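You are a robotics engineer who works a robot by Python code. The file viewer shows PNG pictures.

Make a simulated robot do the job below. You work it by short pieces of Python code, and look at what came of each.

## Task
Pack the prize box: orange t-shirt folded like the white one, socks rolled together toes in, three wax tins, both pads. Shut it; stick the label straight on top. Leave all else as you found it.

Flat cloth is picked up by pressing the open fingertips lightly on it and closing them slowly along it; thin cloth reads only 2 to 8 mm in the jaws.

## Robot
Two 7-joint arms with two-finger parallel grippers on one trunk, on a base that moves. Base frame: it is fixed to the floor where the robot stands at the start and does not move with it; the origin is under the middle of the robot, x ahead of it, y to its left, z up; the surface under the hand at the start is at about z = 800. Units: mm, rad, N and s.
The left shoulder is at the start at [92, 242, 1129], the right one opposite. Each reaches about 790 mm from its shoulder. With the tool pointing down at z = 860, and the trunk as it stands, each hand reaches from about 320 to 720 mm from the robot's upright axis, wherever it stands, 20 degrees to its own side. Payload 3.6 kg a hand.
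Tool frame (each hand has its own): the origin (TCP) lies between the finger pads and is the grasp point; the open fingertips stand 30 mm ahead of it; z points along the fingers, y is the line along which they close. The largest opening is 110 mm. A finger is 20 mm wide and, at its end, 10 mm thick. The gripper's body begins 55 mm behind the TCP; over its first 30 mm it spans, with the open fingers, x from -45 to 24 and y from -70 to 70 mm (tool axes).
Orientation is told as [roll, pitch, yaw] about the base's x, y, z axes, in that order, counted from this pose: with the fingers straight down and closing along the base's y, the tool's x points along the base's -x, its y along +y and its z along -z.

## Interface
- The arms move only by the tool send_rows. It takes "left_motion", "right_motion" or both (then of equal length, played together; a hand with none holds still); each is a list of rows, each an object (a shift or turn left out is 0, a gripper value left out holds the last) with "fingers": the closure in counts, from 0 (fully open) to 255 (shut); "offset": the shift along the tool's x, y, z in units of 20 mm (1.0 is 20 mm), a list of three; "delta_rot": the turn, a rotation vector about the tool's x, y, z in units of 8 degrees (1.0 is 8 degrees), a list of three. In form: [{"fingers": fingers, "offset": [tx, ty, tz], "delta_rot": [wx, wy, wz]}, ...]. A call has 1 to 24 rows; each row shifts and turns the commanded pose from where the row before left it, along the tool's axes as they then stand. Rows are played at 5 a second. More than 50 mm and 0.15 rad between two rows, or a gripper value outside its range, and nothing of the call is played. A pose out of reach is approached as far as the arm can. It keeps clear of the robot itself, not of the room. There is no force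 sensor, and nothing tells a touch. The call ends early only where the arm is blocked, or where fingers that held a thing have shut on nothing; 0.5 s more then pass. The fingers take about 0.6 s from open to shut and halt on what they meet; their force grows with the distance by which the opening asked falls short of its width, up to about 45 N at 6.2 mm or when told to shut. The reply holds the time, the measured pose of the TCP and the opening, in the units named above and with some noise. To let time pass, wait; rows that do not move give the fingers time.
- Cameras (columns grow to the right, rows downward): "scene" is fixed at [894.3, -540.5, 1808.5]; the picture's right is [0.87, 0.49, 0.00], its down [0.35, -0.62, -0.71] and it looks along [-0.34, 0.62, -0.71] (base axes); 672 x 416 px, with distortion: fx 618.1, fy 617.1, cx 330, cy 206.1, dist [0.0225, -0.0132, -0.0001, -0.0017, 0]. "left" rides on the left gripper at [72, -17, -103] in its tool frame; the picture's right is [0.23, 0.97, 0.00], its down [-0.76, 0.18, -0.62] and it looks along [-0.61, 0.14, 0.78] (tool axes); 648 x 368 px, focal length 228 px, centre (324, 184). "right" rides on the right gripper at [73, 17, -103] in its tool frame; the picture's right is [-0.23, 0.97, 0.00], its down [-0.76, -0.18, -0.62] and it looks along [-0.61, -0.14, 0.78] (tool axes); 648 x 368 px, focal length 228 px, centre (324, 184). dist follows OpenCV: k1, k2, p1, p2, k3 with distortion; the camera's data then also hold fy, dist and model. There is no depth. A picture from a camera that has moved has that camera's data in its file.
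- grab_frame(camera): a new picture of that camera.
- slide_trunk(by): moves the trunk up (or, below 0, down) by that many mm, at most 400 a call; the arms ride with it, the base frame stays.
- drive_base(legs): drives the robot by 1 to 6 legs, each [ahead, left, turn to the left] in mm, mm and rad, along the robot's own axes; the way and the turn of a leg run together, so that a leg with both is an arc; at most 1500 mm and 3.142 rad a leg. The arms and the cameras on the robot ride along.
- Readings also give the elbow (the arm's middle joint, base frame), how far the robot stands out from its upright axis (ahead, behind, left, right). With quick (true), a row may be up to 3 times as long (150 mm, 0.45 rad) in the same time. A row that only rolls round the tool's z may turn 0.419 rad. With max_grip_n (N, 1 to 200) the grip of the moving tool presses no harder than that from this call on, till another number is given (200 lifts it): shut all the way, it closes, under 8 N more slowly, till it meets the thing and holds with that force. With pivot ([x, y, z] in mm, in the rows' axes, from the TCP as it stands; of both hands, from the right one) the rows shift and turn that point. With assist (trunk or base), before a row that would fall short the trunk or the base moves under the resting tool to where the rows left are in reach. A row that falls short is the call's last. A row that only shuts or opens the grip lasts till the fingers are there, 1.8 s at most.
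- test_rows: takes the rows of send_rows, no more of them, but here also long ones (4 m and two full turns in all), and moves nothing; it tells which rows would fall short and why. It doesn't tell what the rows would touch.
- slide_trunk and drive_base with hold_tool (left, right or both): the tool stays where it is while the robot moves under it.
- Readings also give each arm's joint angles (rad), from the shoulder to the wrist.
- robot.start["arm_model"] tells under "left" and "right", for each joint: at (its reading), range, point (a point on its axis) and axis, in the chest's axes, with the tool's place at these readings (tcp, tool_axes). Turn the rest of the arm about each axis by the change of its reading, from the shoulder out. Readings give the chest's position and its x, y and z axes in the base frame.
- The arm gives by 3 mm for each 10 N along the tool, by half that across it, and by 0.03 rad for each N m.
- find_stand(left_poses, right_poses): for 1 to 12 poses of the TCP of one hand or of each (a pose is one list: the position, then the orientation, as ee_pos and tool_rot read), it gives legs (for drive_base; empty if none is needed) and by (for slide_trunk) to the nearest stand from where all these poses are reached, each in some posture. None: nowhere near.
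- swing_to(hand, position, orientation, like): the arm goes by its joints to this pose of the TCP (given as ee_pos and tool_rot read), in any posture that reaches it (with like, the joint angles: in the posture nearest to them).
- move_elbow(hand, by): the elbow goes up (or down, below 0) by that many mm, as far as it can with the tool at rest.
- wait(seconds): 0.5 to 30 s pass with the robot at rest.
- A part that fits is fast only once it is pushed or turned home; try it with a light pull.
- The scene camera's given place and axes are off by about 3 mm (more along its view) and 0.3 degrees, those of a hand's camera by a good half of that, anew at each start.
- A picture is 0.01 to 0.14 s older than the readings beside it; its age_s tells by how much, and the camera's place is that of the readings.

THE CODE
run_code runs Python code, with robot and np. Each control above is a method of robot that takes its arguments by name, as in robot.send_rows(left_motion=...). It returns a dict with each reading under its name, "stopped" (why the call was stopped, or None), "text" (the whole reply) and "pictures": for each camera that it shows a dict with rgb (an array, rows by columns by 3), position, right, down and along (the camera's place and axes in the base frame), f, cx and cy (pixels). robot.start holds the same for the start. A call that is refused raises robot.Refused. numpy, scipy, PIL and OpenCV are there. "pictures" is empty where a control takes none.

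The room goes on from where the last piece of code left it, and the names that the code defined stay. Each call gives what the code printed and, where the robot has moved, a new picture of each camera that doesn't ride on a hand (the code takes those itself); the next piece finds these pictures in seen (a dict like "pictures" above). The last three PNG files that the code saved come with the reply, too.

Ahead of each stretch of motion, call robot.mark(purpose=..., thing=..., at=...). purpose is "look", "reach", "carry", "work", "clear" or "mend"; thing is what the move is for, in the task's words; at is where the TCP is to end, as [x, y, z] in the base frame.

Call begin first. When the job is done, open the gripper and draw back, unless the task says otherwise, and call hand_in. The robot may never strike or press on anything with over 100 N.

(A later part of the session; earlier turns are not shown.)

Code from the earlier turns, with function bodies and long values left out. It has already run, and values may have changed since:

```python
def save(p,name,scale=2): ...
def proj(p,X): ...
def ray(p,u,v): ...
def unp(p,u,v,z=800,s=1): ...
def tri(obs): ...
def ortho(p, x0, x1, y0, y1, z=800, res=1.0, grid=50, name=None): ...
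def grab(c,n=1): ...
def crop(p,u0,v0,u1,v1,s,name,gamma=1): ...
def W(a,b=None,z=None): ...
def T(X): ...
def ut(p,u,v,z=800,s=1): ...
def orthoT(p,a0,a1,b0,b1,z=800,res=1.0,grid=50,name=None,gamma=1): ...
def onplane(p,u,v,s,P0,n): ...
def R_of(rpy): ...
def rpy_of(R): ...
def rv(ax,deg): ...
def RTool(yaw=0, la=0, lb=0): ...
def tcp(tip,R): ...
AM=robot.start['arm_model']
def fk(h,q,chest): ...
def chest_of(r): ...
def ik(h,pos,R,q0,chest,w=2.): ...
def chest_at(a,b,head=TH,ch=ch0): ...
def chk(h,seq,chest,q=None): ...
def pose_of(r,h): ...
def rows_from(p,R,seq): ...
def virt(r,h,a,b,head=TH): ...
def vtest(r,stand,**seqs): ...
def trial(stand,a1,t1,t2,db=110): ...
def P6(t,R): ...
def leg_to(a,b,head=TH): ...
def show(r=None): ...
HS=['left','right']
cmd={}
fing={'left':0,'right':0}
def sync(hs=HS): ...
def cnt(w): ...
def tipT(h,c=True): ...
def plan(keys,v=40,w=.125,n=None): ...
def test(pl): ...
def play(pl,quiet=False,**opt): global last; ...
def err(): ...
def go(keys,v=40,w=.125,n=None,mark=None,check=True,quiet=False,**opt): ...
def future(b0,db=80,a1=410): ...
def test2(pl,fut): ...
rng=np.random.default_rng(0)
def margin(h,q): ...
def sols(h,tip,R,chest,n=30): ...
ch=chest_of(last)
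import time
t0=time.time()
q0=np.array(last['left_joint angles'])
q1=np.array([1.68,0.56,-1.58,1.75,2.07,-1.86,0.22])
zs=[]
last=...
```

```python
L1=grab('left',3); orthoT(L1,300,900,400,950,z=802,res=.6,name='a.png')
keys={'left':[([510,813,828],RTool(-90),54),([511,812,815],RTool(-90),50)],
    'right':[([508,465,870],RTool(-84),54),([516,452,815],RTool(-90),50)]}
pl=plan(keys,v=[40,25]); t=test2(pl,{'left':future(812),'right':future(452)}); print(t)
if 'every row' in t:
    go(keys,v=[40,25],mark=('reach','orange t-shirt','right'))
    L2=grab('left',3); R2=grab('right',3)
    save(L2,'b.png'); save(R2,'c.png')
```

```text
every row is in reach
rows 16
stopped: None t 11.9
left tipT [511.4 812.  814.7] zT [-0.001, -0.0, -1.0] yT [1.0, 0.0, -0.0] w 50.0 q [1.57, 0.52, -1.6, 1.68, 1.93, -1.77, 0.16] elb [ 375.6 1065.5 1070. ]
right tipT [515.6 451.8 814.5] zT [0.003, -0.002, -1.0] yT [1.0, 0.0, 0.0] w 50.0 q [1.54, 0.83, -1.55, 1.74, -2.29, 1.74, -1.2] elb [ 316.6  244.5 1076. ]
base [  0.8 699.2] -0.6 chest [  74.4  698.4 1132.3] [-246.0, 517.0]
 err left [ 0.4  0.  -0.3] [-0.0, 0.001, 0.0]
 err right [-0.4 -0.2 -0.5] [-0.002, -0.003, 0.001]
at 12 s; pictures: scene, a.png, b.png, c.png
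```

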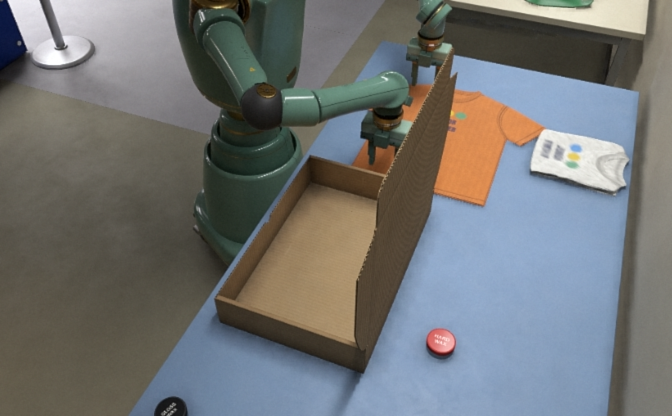

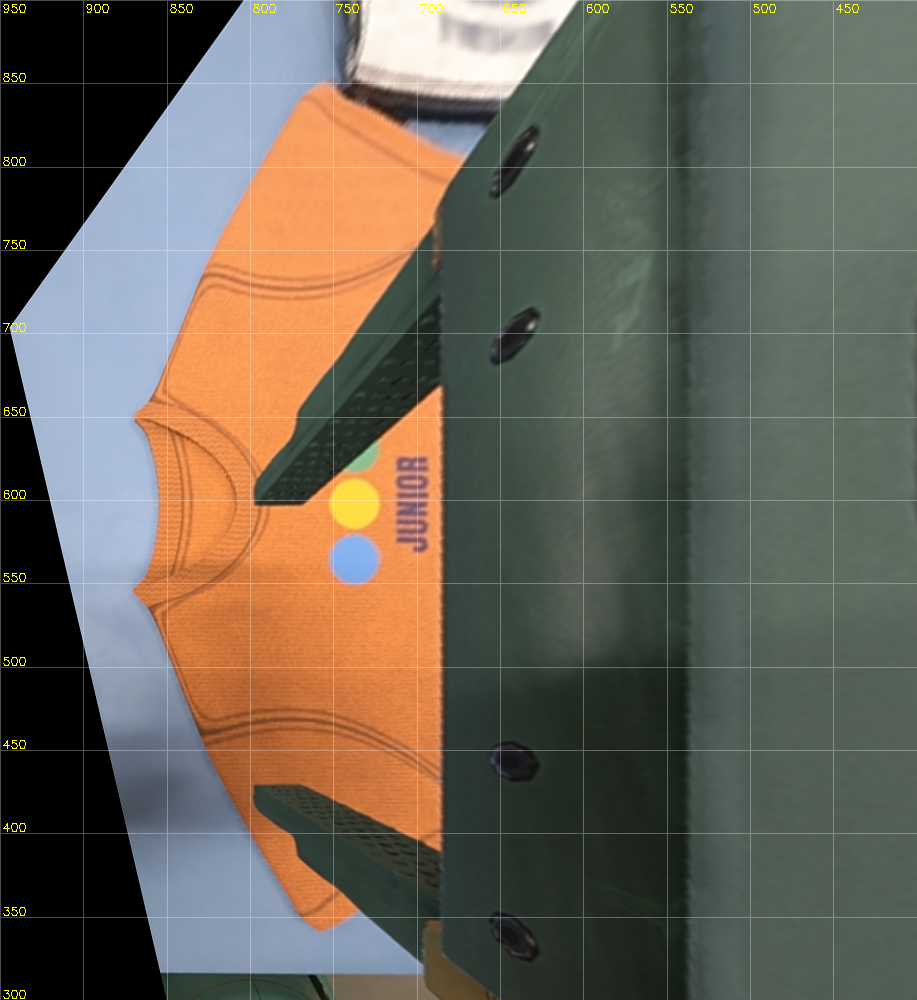

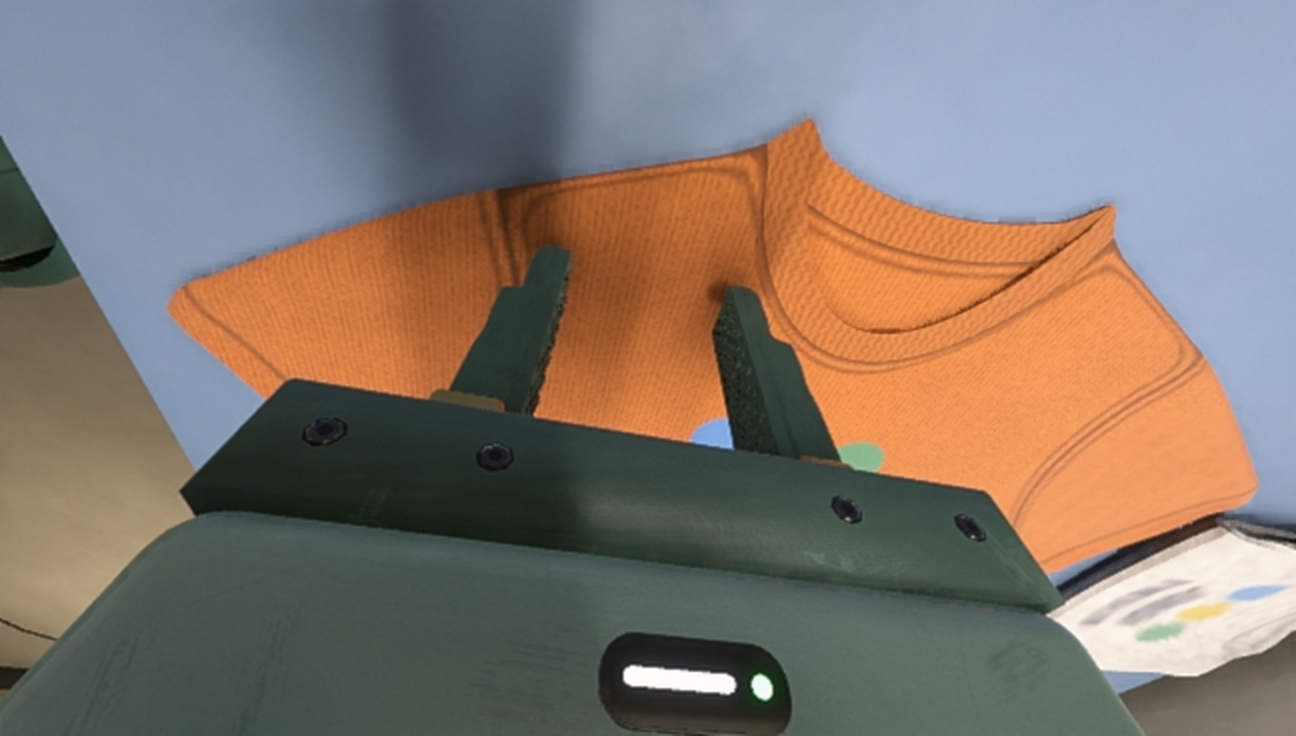

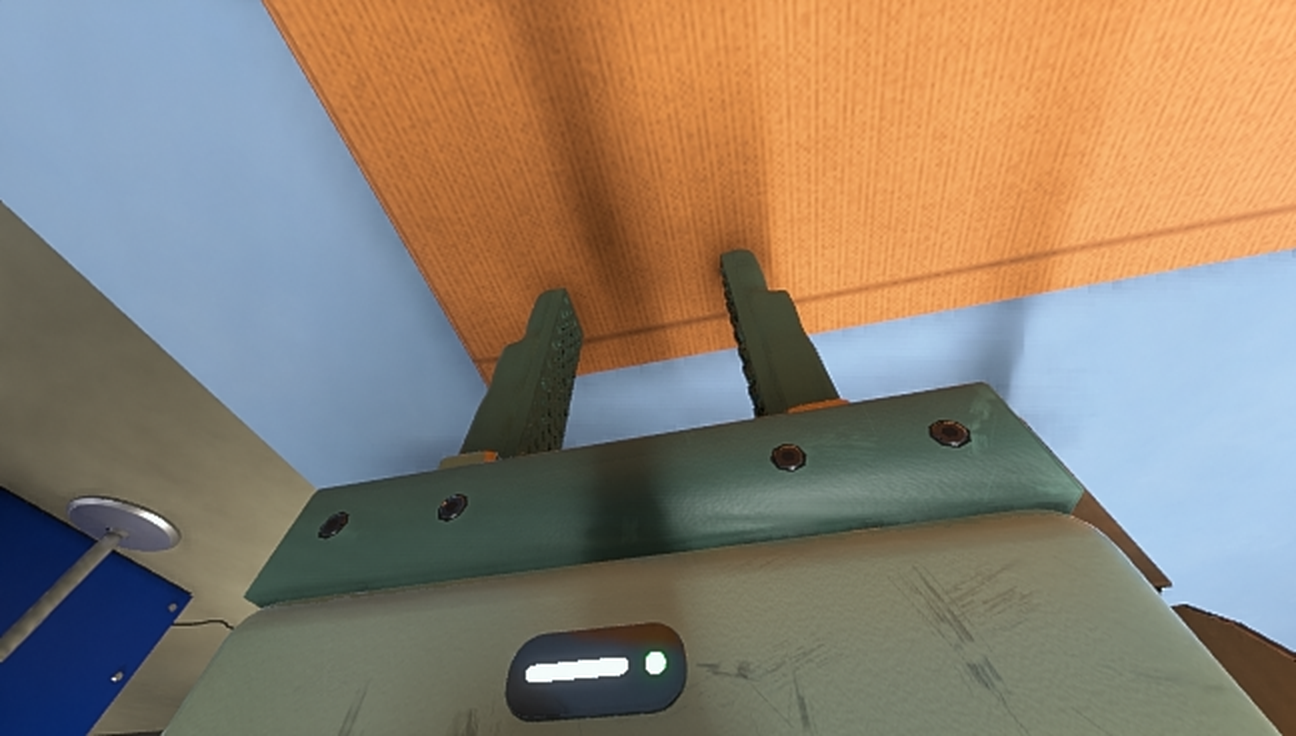

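```python
print('R side edge',ut(R2,265,3,802,2),ut(R2,480,365,802,2),'hem',ut(R2,600,374,802,2),ut(R2,1290,252,802,2))
print('L collar tips',ut(L2,810,119,802,2),ut(L2,1114,206,802,2),'sleeve tip',ut(L2,168,303,802,2),'shoulder edge',ut(L2,640,165,802,2))
print('collar tip z',T(tri([(L2,810,119,2),(L1,)+tuple(proj(L1,W(545,870,802)))+(1,)])[0]))
orthoT(R2,380,700,380,600,z=802,res=.35,name='a.png');
```

```text
R side edge [440.3 547.  802. ] [440.9 429.7 802. ] hem [486.7 414.2 802. ] [729.9 412.1 802. ]
L collar tips [545.4 870.3 802. ] [649.9 869.6 802. ] sleeve tip [343.2 761.2 802. ] shoulder edge [501.2 847.3 802. ]
collar tip z [543.  870.9 809.2]
at 12 s; pictures: a.png
```

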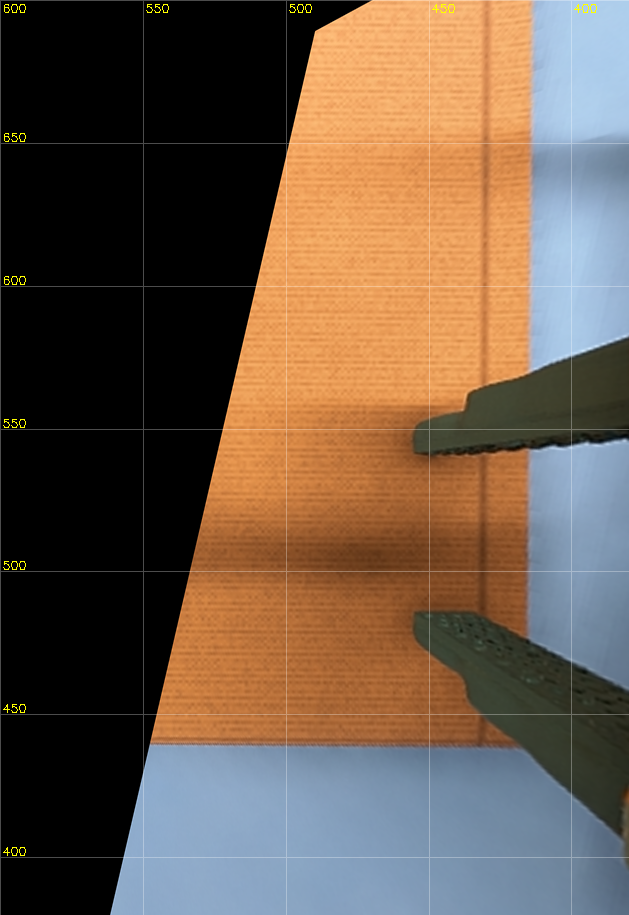

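```python
go({'left':[([508,815,799],None)],'right':[([517,447,799],None)]},v=8,mark=('reach','orange t-shirt'))
```

```text
rows 5
stopped: None t 13.3
left tipT [507.9 815.1 799.9] zT [-0.001, -0.002, -1.0] yT [1.0, 0.0, -0.0] w 50.0 q [1.54, 0.52, -1.6, 1.68, 1.89, -1.74, 0.15] elb [ 372.9 1068.1 1062.1]
right tipT [516.5 448.3 802.4] zT [0.005, 0.0, -1.0] yT [1.0, 0.0, 0.0] w 50.0 q [1.52, 0.83, -1.55, 1.72, -2.3, 1.71, -1.2] elb [ 314.7  245.1 1070.1]
base [  0.8 699.3] -0.6 chest [  73.7  698.4 1132.3] [-246.0, 517.0]
 err left [-0.1  0.1  0.9] [-0.002, 0.001, 0.002]
 err right [-0.5  1.3  3.4] [0.0, -0.005, 0.001]
at 13 s; pictures: scene
```

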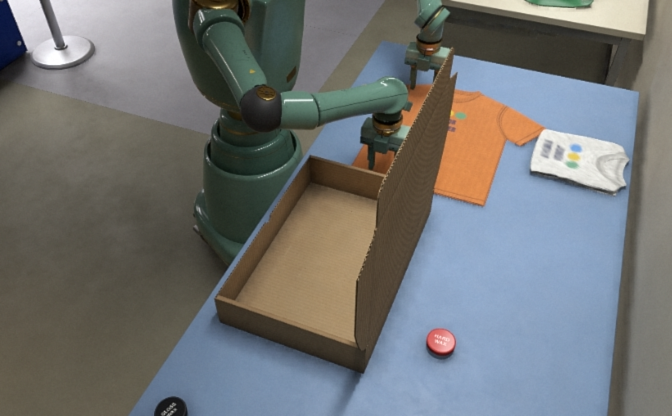

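```python
def pinch(zs,step=4.5,mark=None,**opt):
    pl={}
    n=max(int(np.ceil((110*(1-fing[h]/255)-14)/step)) for h in zs)
    for h,z in zs.items():
        t=tipT(h); R=cmd[h][1]
        if z is not None: t[2]=z
        w0=110*(1-fing[h]/255)
        pl[h]=[(tcp(t,R),R,cnt(w)) for w in np.linspace(w0,14,n+1)]+[(tcp(t,R),R,255)]*2
    if mark: robot.mark(purpose=mark[0],thing=mark[1],at=[round(float(x),1) for x in next(iter(pl.values()))[-1][0]])
    return play(pl,**opt)
pinch({'left':797.5,'right':800},mark=('work','orange t-shirt'))
def look(hs=('left','right'),sc=None):
    global Lc,Rc,Sc
    Sc=grab('scene',2)
    if 'left' in hs: Lc=grab('left',2); save(Lc,'L.png')
    if 'right' in hs: Rc=grab('right',2); save(Rc,'R.png')
    if sc: crop(Sc,*sc,'S.png')
look()
```

```text
rows 12
stopped: None t 22.0
left tipT [507.7 815.  799.7] zT [0.002, -0.002, -1.0] yT [1.0, 0.0, 0.0] w 4.4 q [1.54, 0.52, -1.6, 1.68, 1.88, -1.74, 0.15] elb [ 373.1 1068.7 1060.9]
right tipT [516.3 447.8 802.6] zT [0.004, -0.0, -1.0] yT [1.0, -0.0, 0.0] w 4.1 q [1.52, 0.83, -1.55, 1.72, -2.29, 1.71, -1.2] elb [ 314.6  243.9 1070. ]
base [  0.8 699.2] -0.6 chest [  73.6  698.1 1132.2] [-246.0, 517.0]
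 err left [-0.3 -0.   2.2] [-0.002, -0.002, 0.001]
 err right [-0.7  0.8  2.6] [-0.0, -0.004, -0.002]
at 22 s; pictures: scene, L.png, R.png
```

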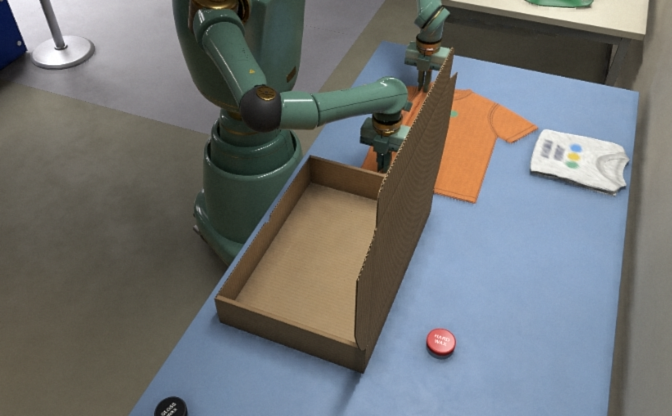

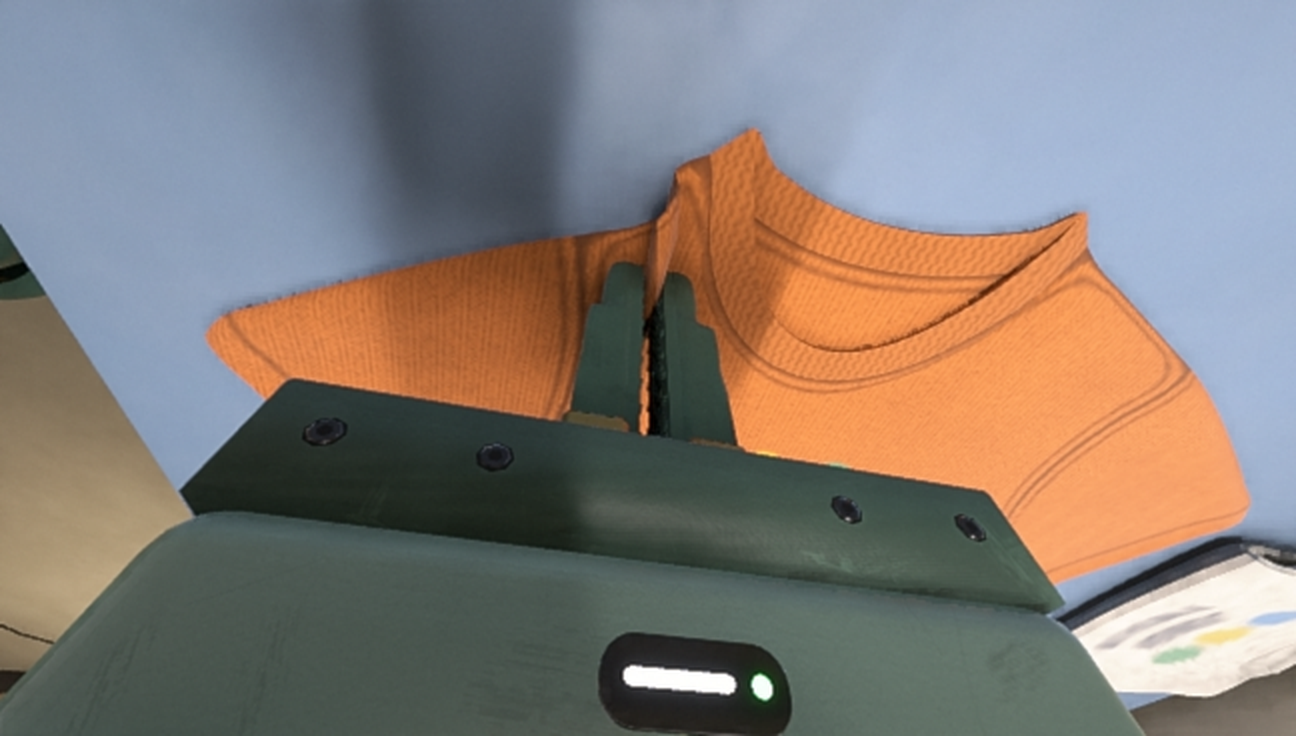

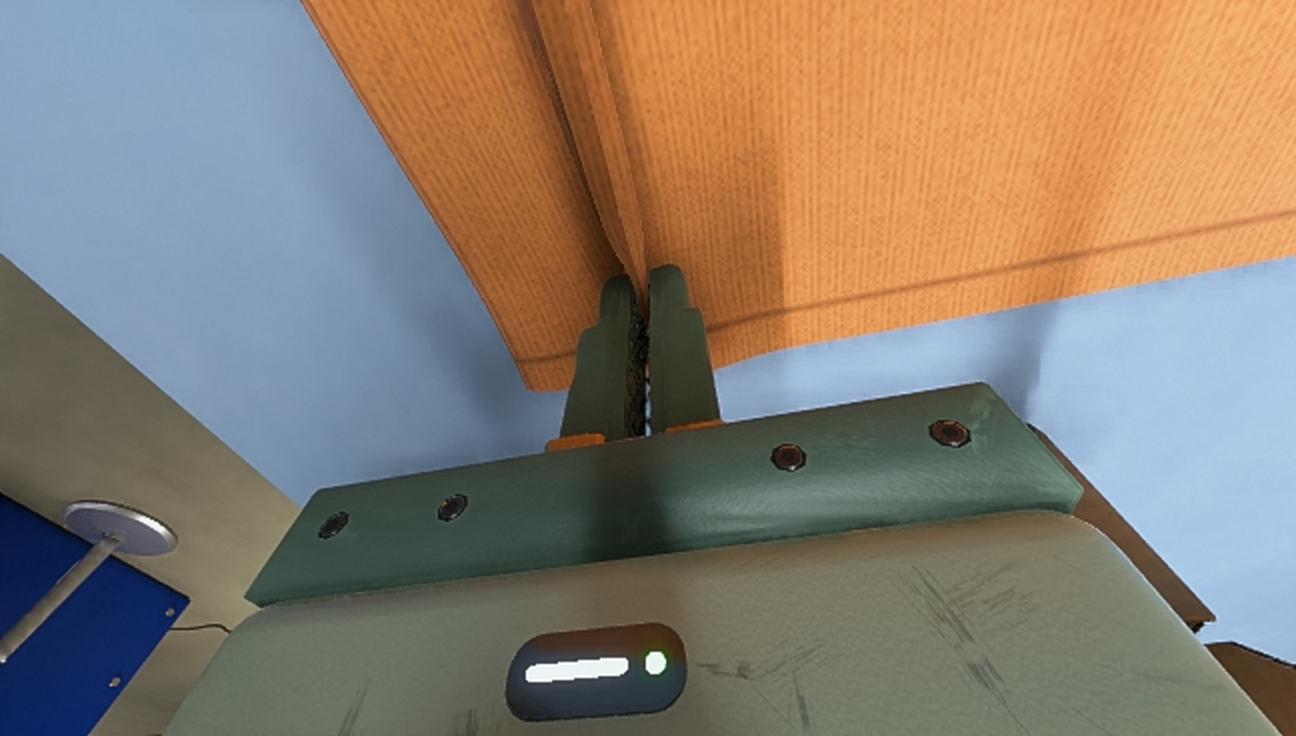

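```python
OFF={'left':np.array([0,0,0.]),'right':np.array([9,-370,2.5])}
def both(ks,off=None):
    off=off or OFF
    return {h:[(np.array(k[0],float)+off[h],)+tuple(k[1:]) for k in ks] for h in HS}
go(both([([520,825,860],None),([560,895,965],None)]),v=22,mark=('work','orange t-shirt'))
look(sc=(280,0,560,230,4))
```

```text
rows 11
stopped: None t 24.8
left tipT [560.1 895.3 965.2] zT [0.0, 0.0, -1.0] yT [1.0, 0.0, 0.0] w 4.4 q [1.87, 0.65, -1.54, 1.55, 2.34, -2.05, 0.03] elb [ 360.1 1103.6 1156. ]
right tipT [569.1 525.4 967.8] zT [0.002, 0.004, -1.0] yT [1.0, -0.0, 0.0] w 4.1 q [1.88, 0.55, -1.54, 1.47, -2.17, 2.04, -1.34] elb [ 369.8  316.  1160. ]
base [  0.8 699.2] -0.6 chest [  74.7  698.  1132.1] [-246.0, 517.0]
 err left [0.1 0.3 0.2] [0.0, 0.0, 0.001]
 err right [0.1 0.4 0.3] [0.004, -0.002, -0.002]
at 25 s; pictures: scene, L.png, R.png, S.png
```

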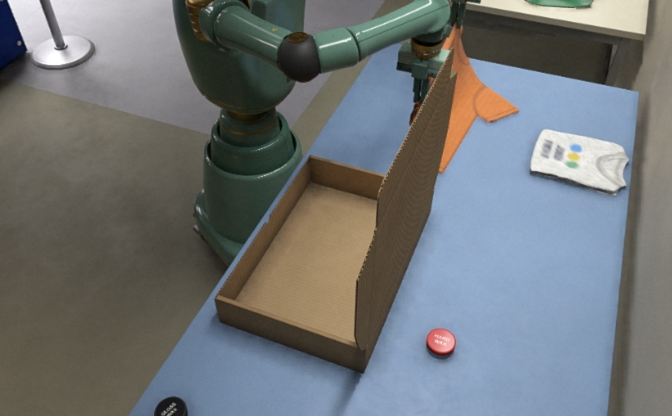

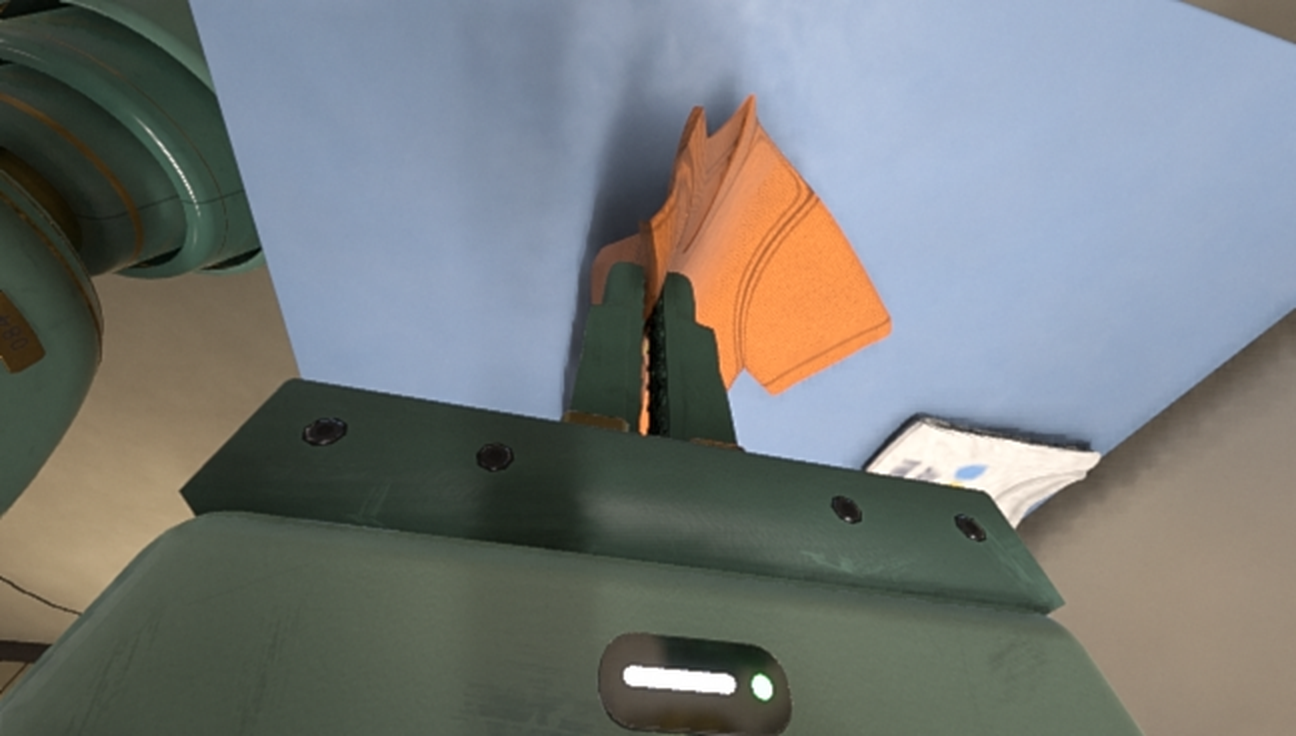

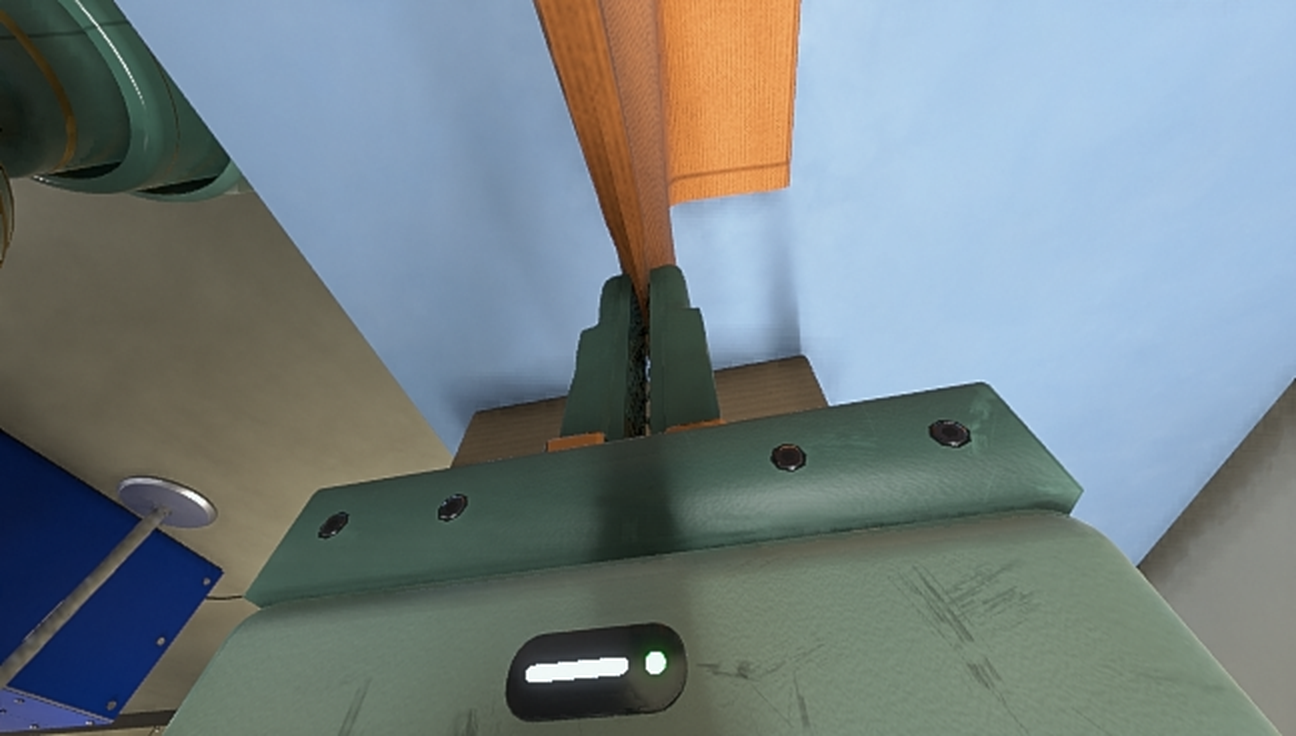

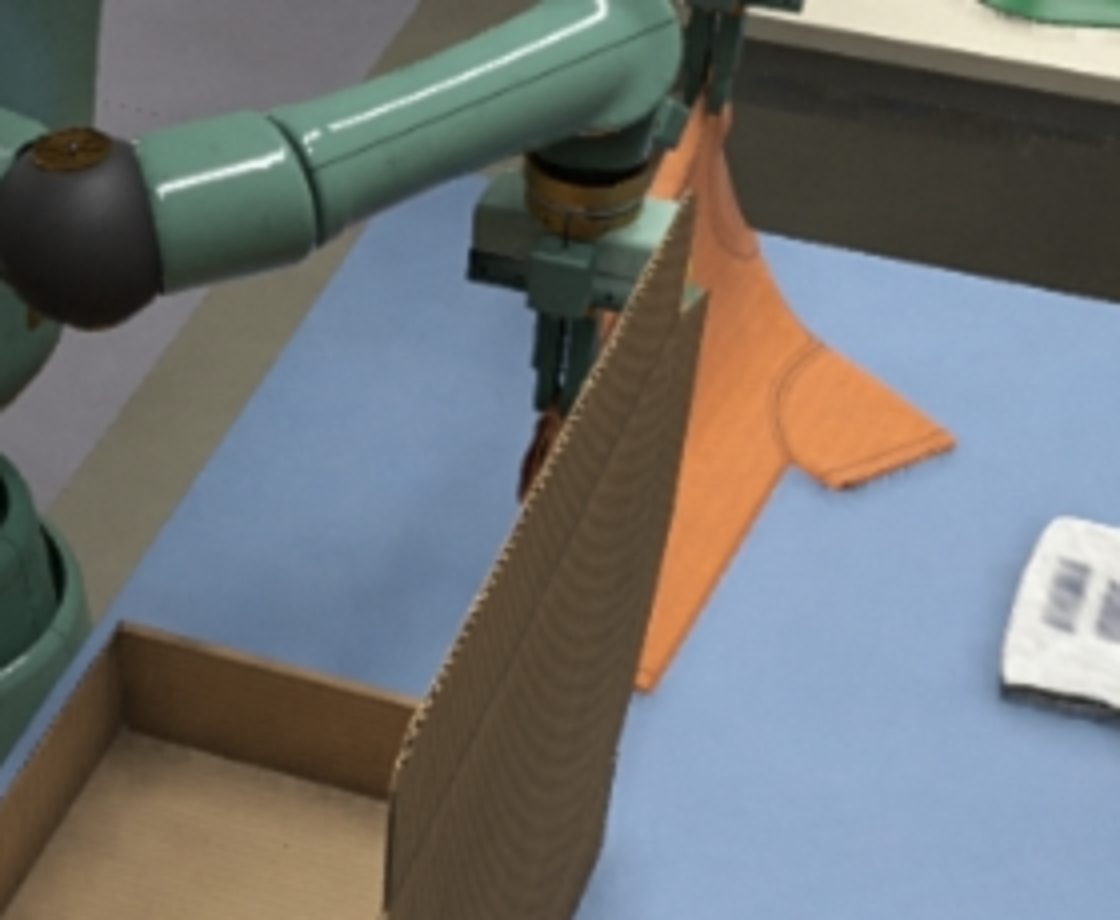

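```python
for z in [802,815,830,845]: 
    X=ut(Lc,593,262,z,2); print(z,X,np.hypot(X[0]-560,z-965))
crop(Lc,270,30,400,180,7,'a.png',.8)
```

```text
802 [537.6 822.4 802. ] 164.53417728354574
815 [537.8 828.8 815. ] 151.62768663140474
830 [538.1 836.2 830. ] 136.7582040894339
845 [538.4 843.5 845. ] 121.92143329625983
at 25 s; pictures: a.png
```

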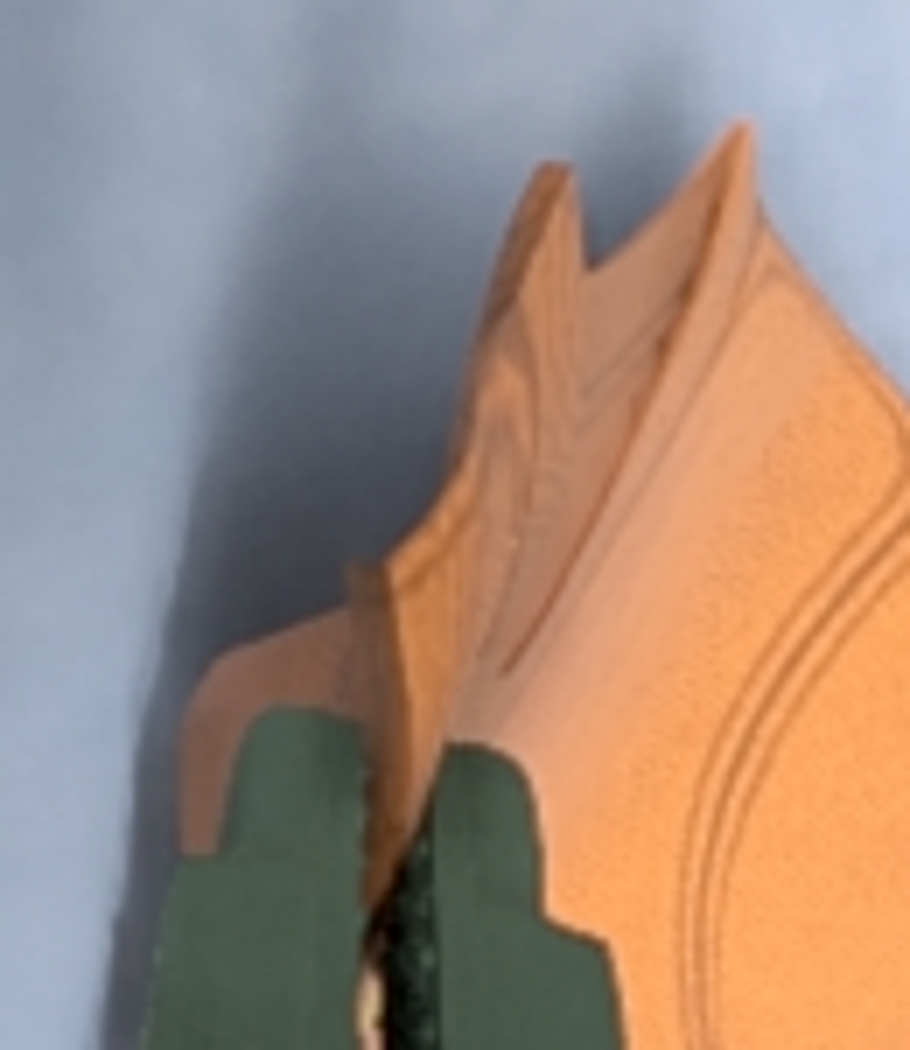

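```python
ks=[([553,895,942],None),([510,895,935],RTool(-90,-2)),([455,895,912],RTool(-90,-8)),([418,895,868],RTool(-90,-15)),([398,895,809],RTool(-90,-20))]
ok=go(both(ks),v=20,mark=('work','orange t-shirt'))
look(sc=(280,0,560,230,4))
```

```text
rows 14
stopped: None t 28.5
left tipT [397.8 895.2 809.5] zT [0.342, 0.003, -0.94] yT [0.94, 0.0, 0.34] w 4.4 q [1.44, 0.96, -1.71, 2.46, 1.32, -1.76, 0.55] elb [ 285.6 1178.1 1060. ]
right tipT [406.6 525.5 812.5] zT [0.337, -0.001, -0.941] yT [0.94, -0.0, 0.34] w 4.1 q [1.52, 0.84, -1.76, 2.4, -2.85, 1.76, -0.48] elb [ 310.2  240.4 1066.1]
base [  0.8 699.2] -0.6 chest [  74.5  698.2 1132.6] [-246.0, 517.0]
 err left [-0.2  0.2  0.5] [0.003, 0.0, 0.001]
 err right [-0.4  0.5  1. ] [0.0, 0.005, -0.004]
at 28 s; pictures: scene, L.png, R.png, S.png
```

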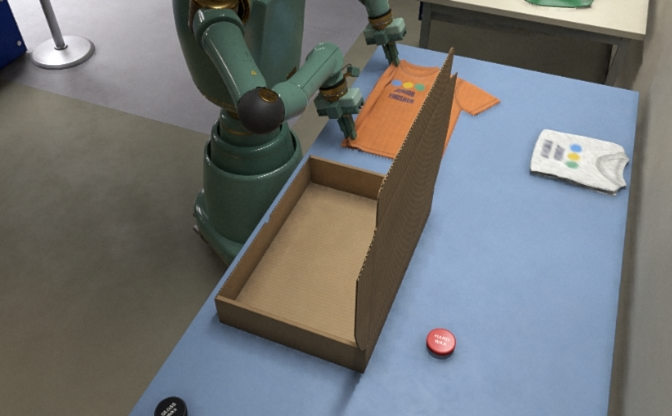

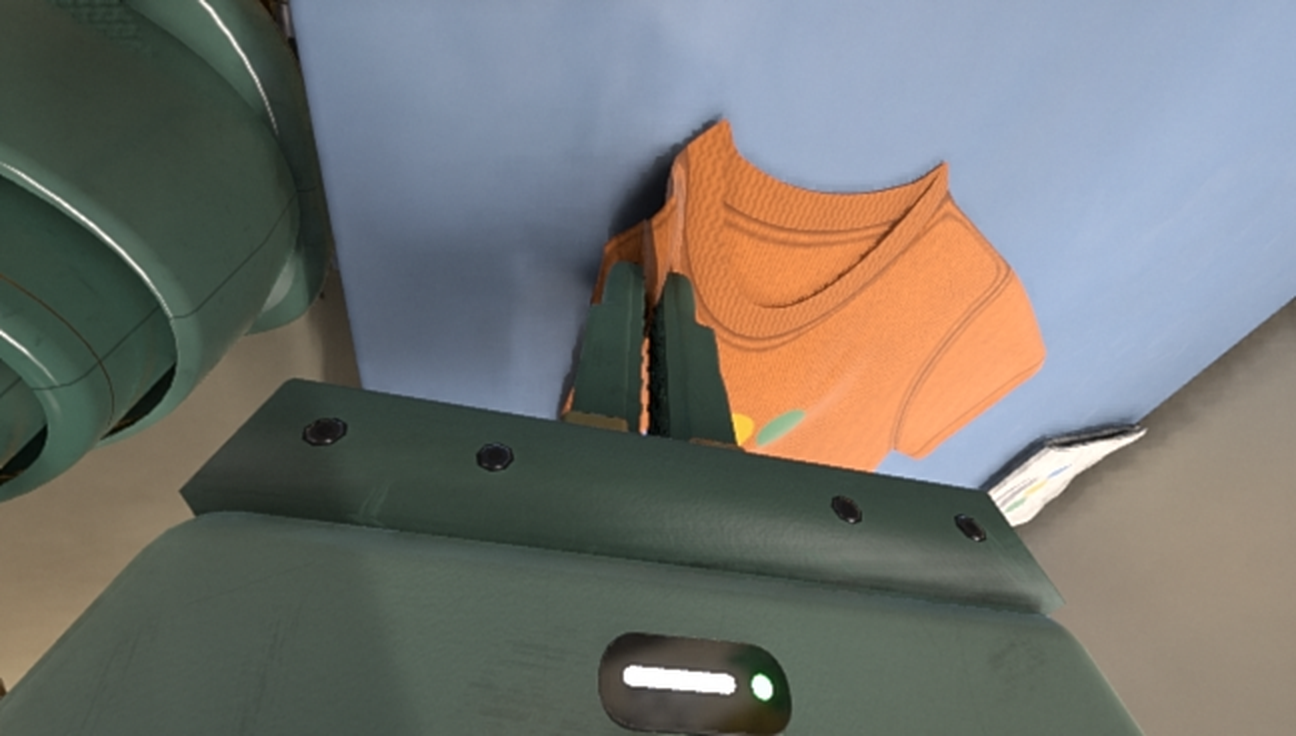

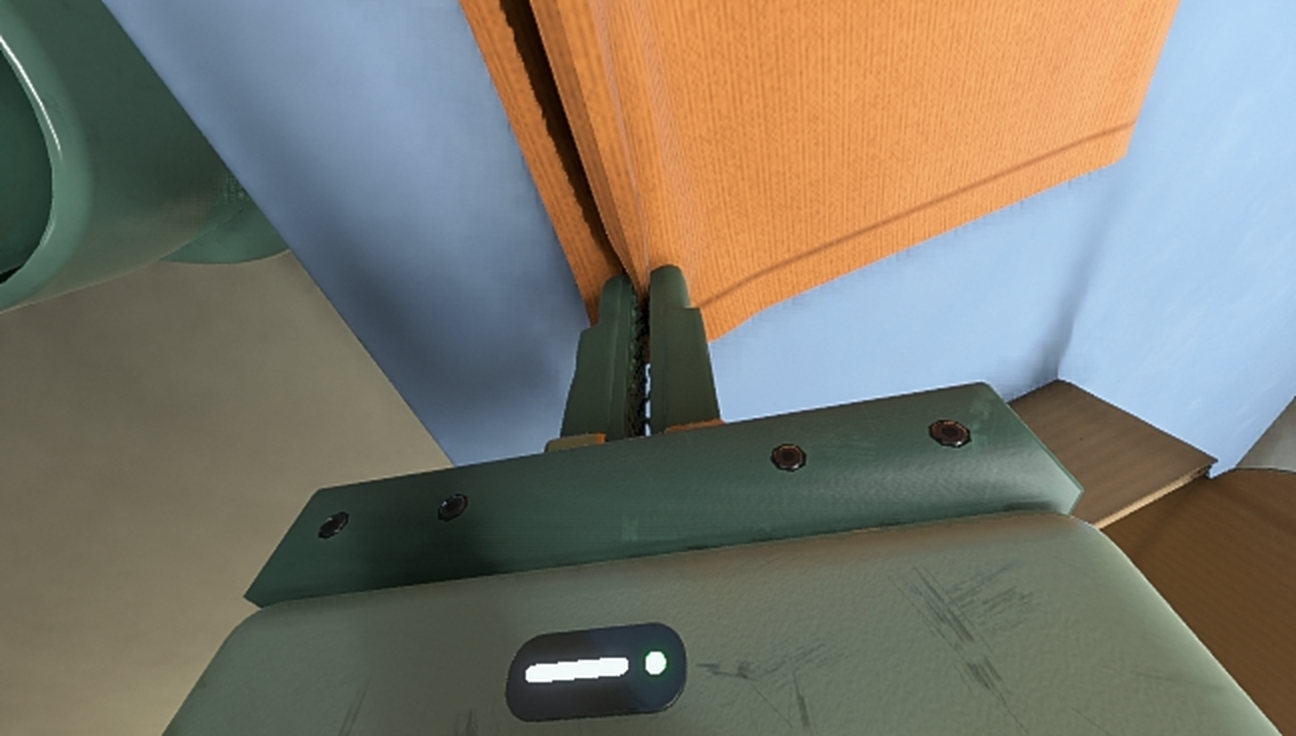

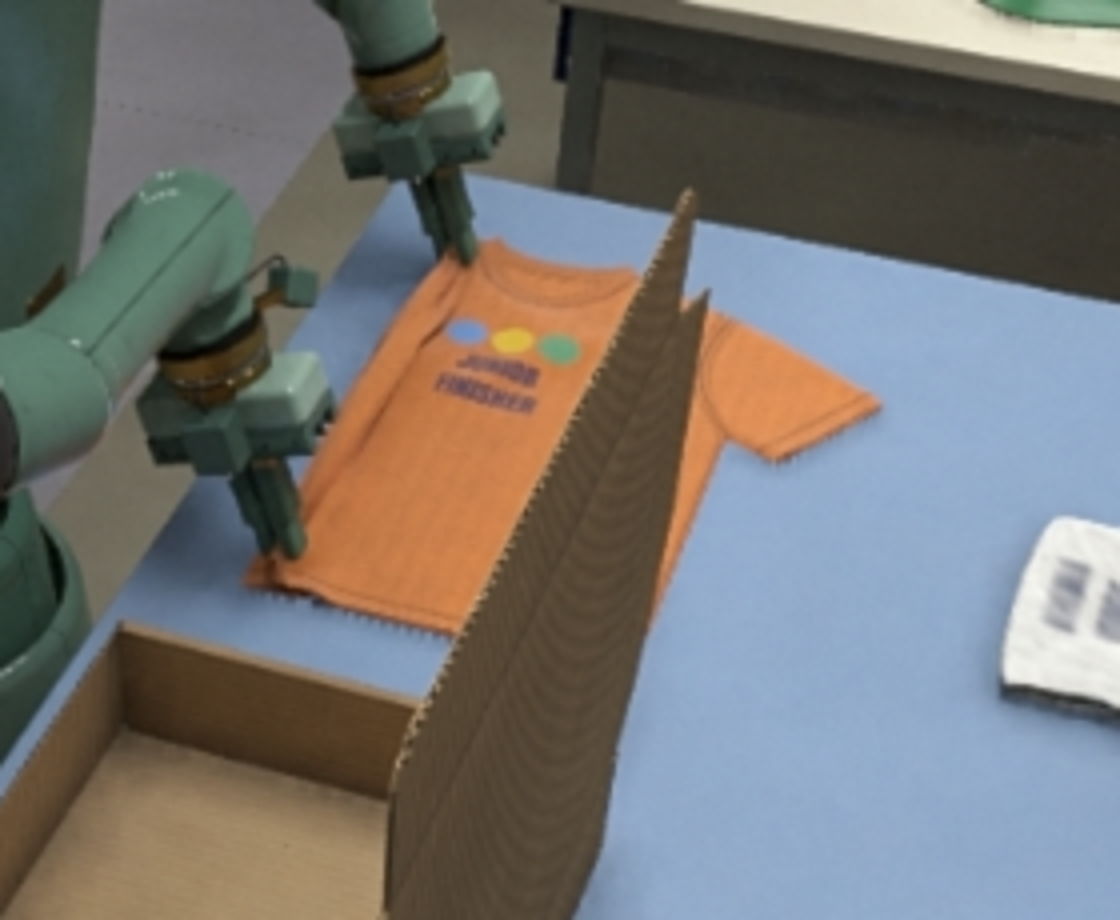

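```python
print(ut(Rc,460,0,802,2),ut(Rc,592,325,802,2),'ridge',ut(Rc,535,0,825,2),ut(Rc,610,245,825,2))
print(ut(Lc,605,245,805,2),ut(Lc,563,410,805,2))
crop(Rc,200,0,400,200,5,'a.png',.8)
crop(Lc,260,40,400,220,6,'b.png',.8)
crop(grab('scene',8),330,45,440,165,9,'c.png',.8)
```

```text
[384.  609.7 802. ] [386.4 517.6 802. ] ridge [397.1 604.8 825. ] [397.2 551.9 825. ]
[381.9 909.3 805. ] [377.2 839.5 805. ]
at 28 s; pictures: a.png, b.png, c.png
```

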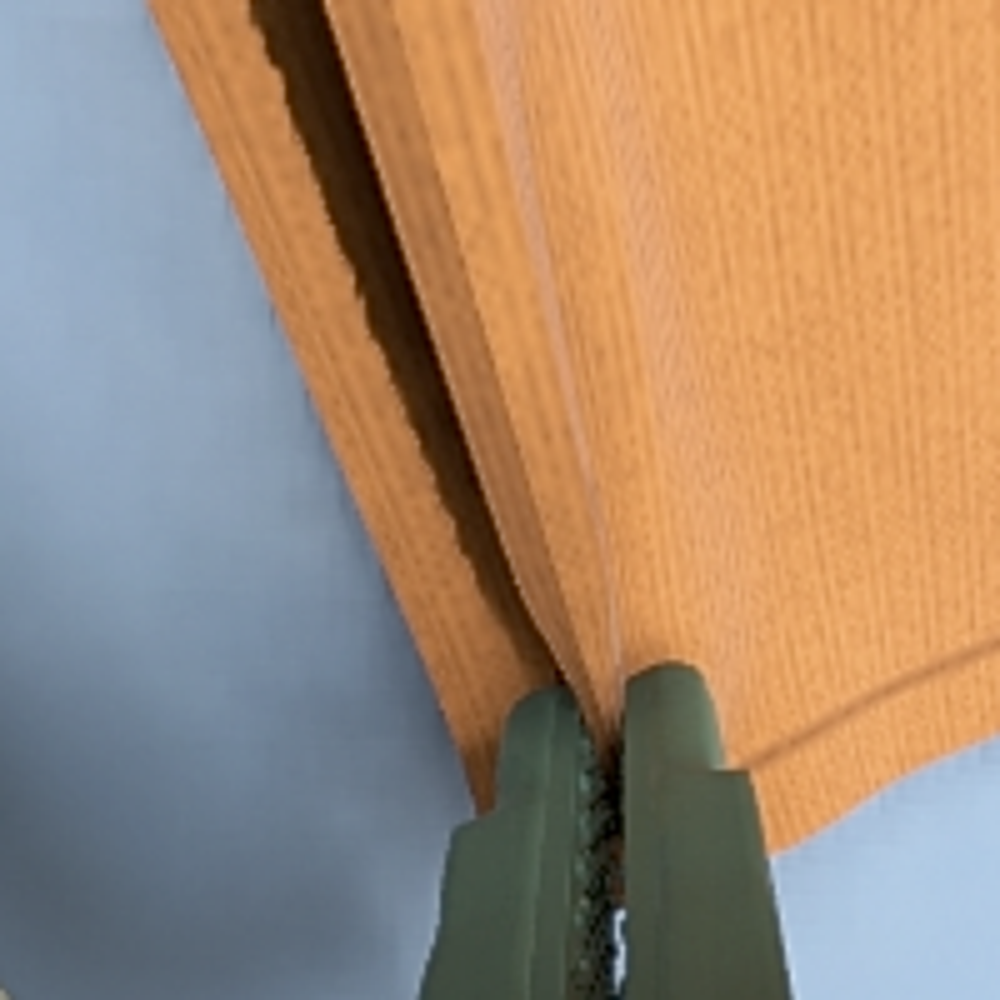

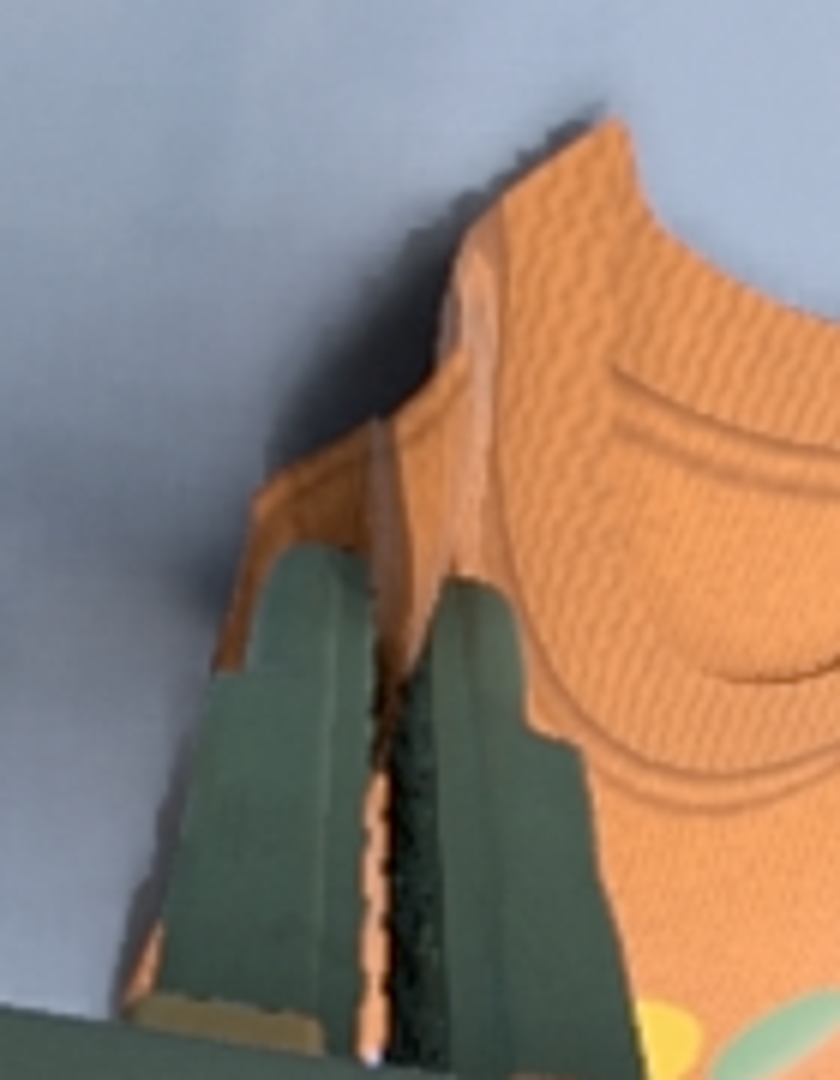

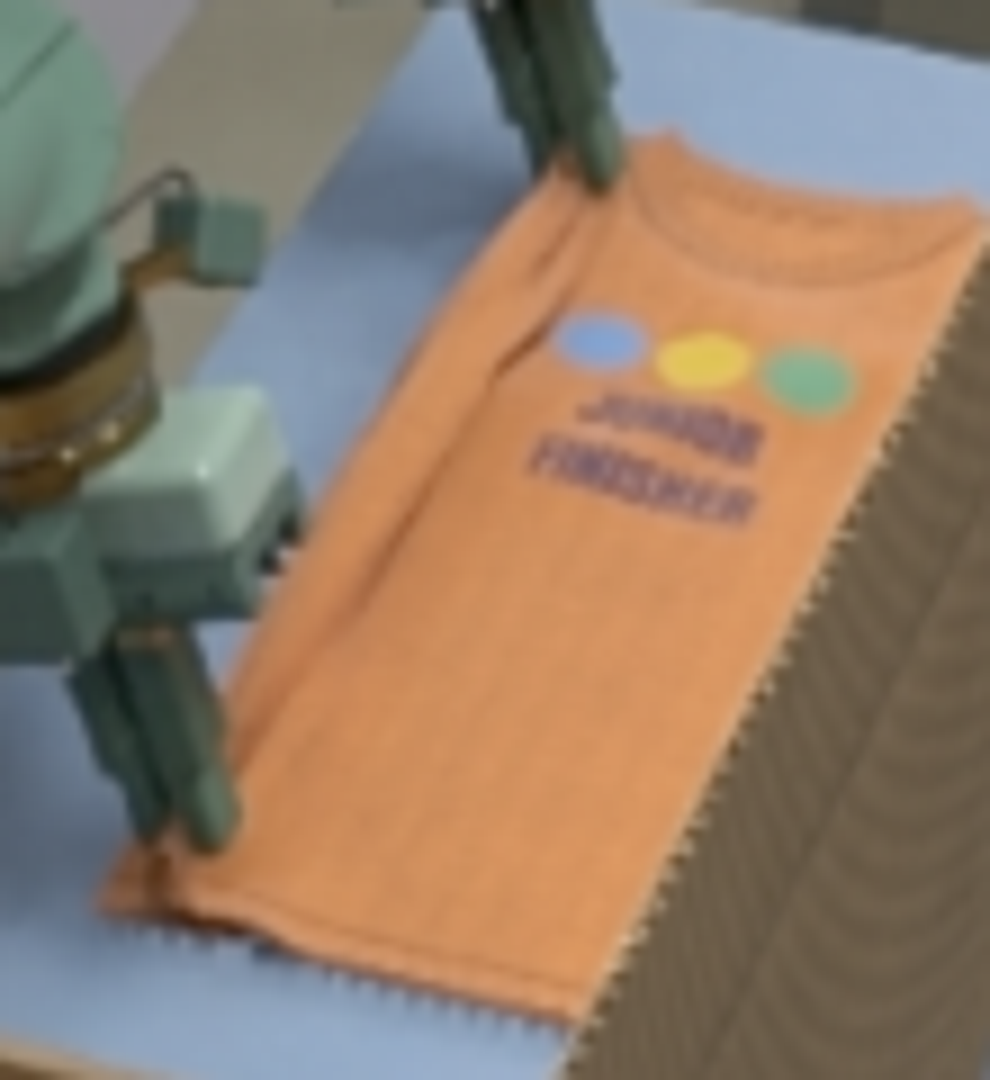

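```python
ok=go(both([([356,895,811],RTool(-90,-9))]),v=12,mark=('work','orange t-shirt'))
look(); crop(grab('scene',6),320,35,440,165,8,'S.png',.8)
```

```text
rows 6
stopped: None t 29.9
left tipT [355.6 894.6 811.1] zT [0.156, 0.002, -0.988] yT [0.99, 0.0, 0.16] w 4.4 q [1.48, 0.97, -1.71, 2.48, 1.57, -1.78, 0.55] elb [ 287.7 1179.1 1068.9]
right tipT [364.8 525.4 814.4] zT [0.154, -0.001, -0.988] yT [0.99, -0.0, 0.15] w 4.1 q [1.52, 0.85, -1.71, 2.42, -2.65, 1.8, -0.52] elb [ 308.9  239.6 1067.8]
base [  0.8 699.2] -0.6 chest [  74.2  698.3 1132.7] [-246.0, 517.0]
 err left [-0.4 -0.4  0.1] [0.002, 0.0, 0.002]
 err right [-0.2  0.4  0.9] [0.0, 0.002, -0.004]
at 30 s; pictures: scene, L.png, R.png, S.png
```

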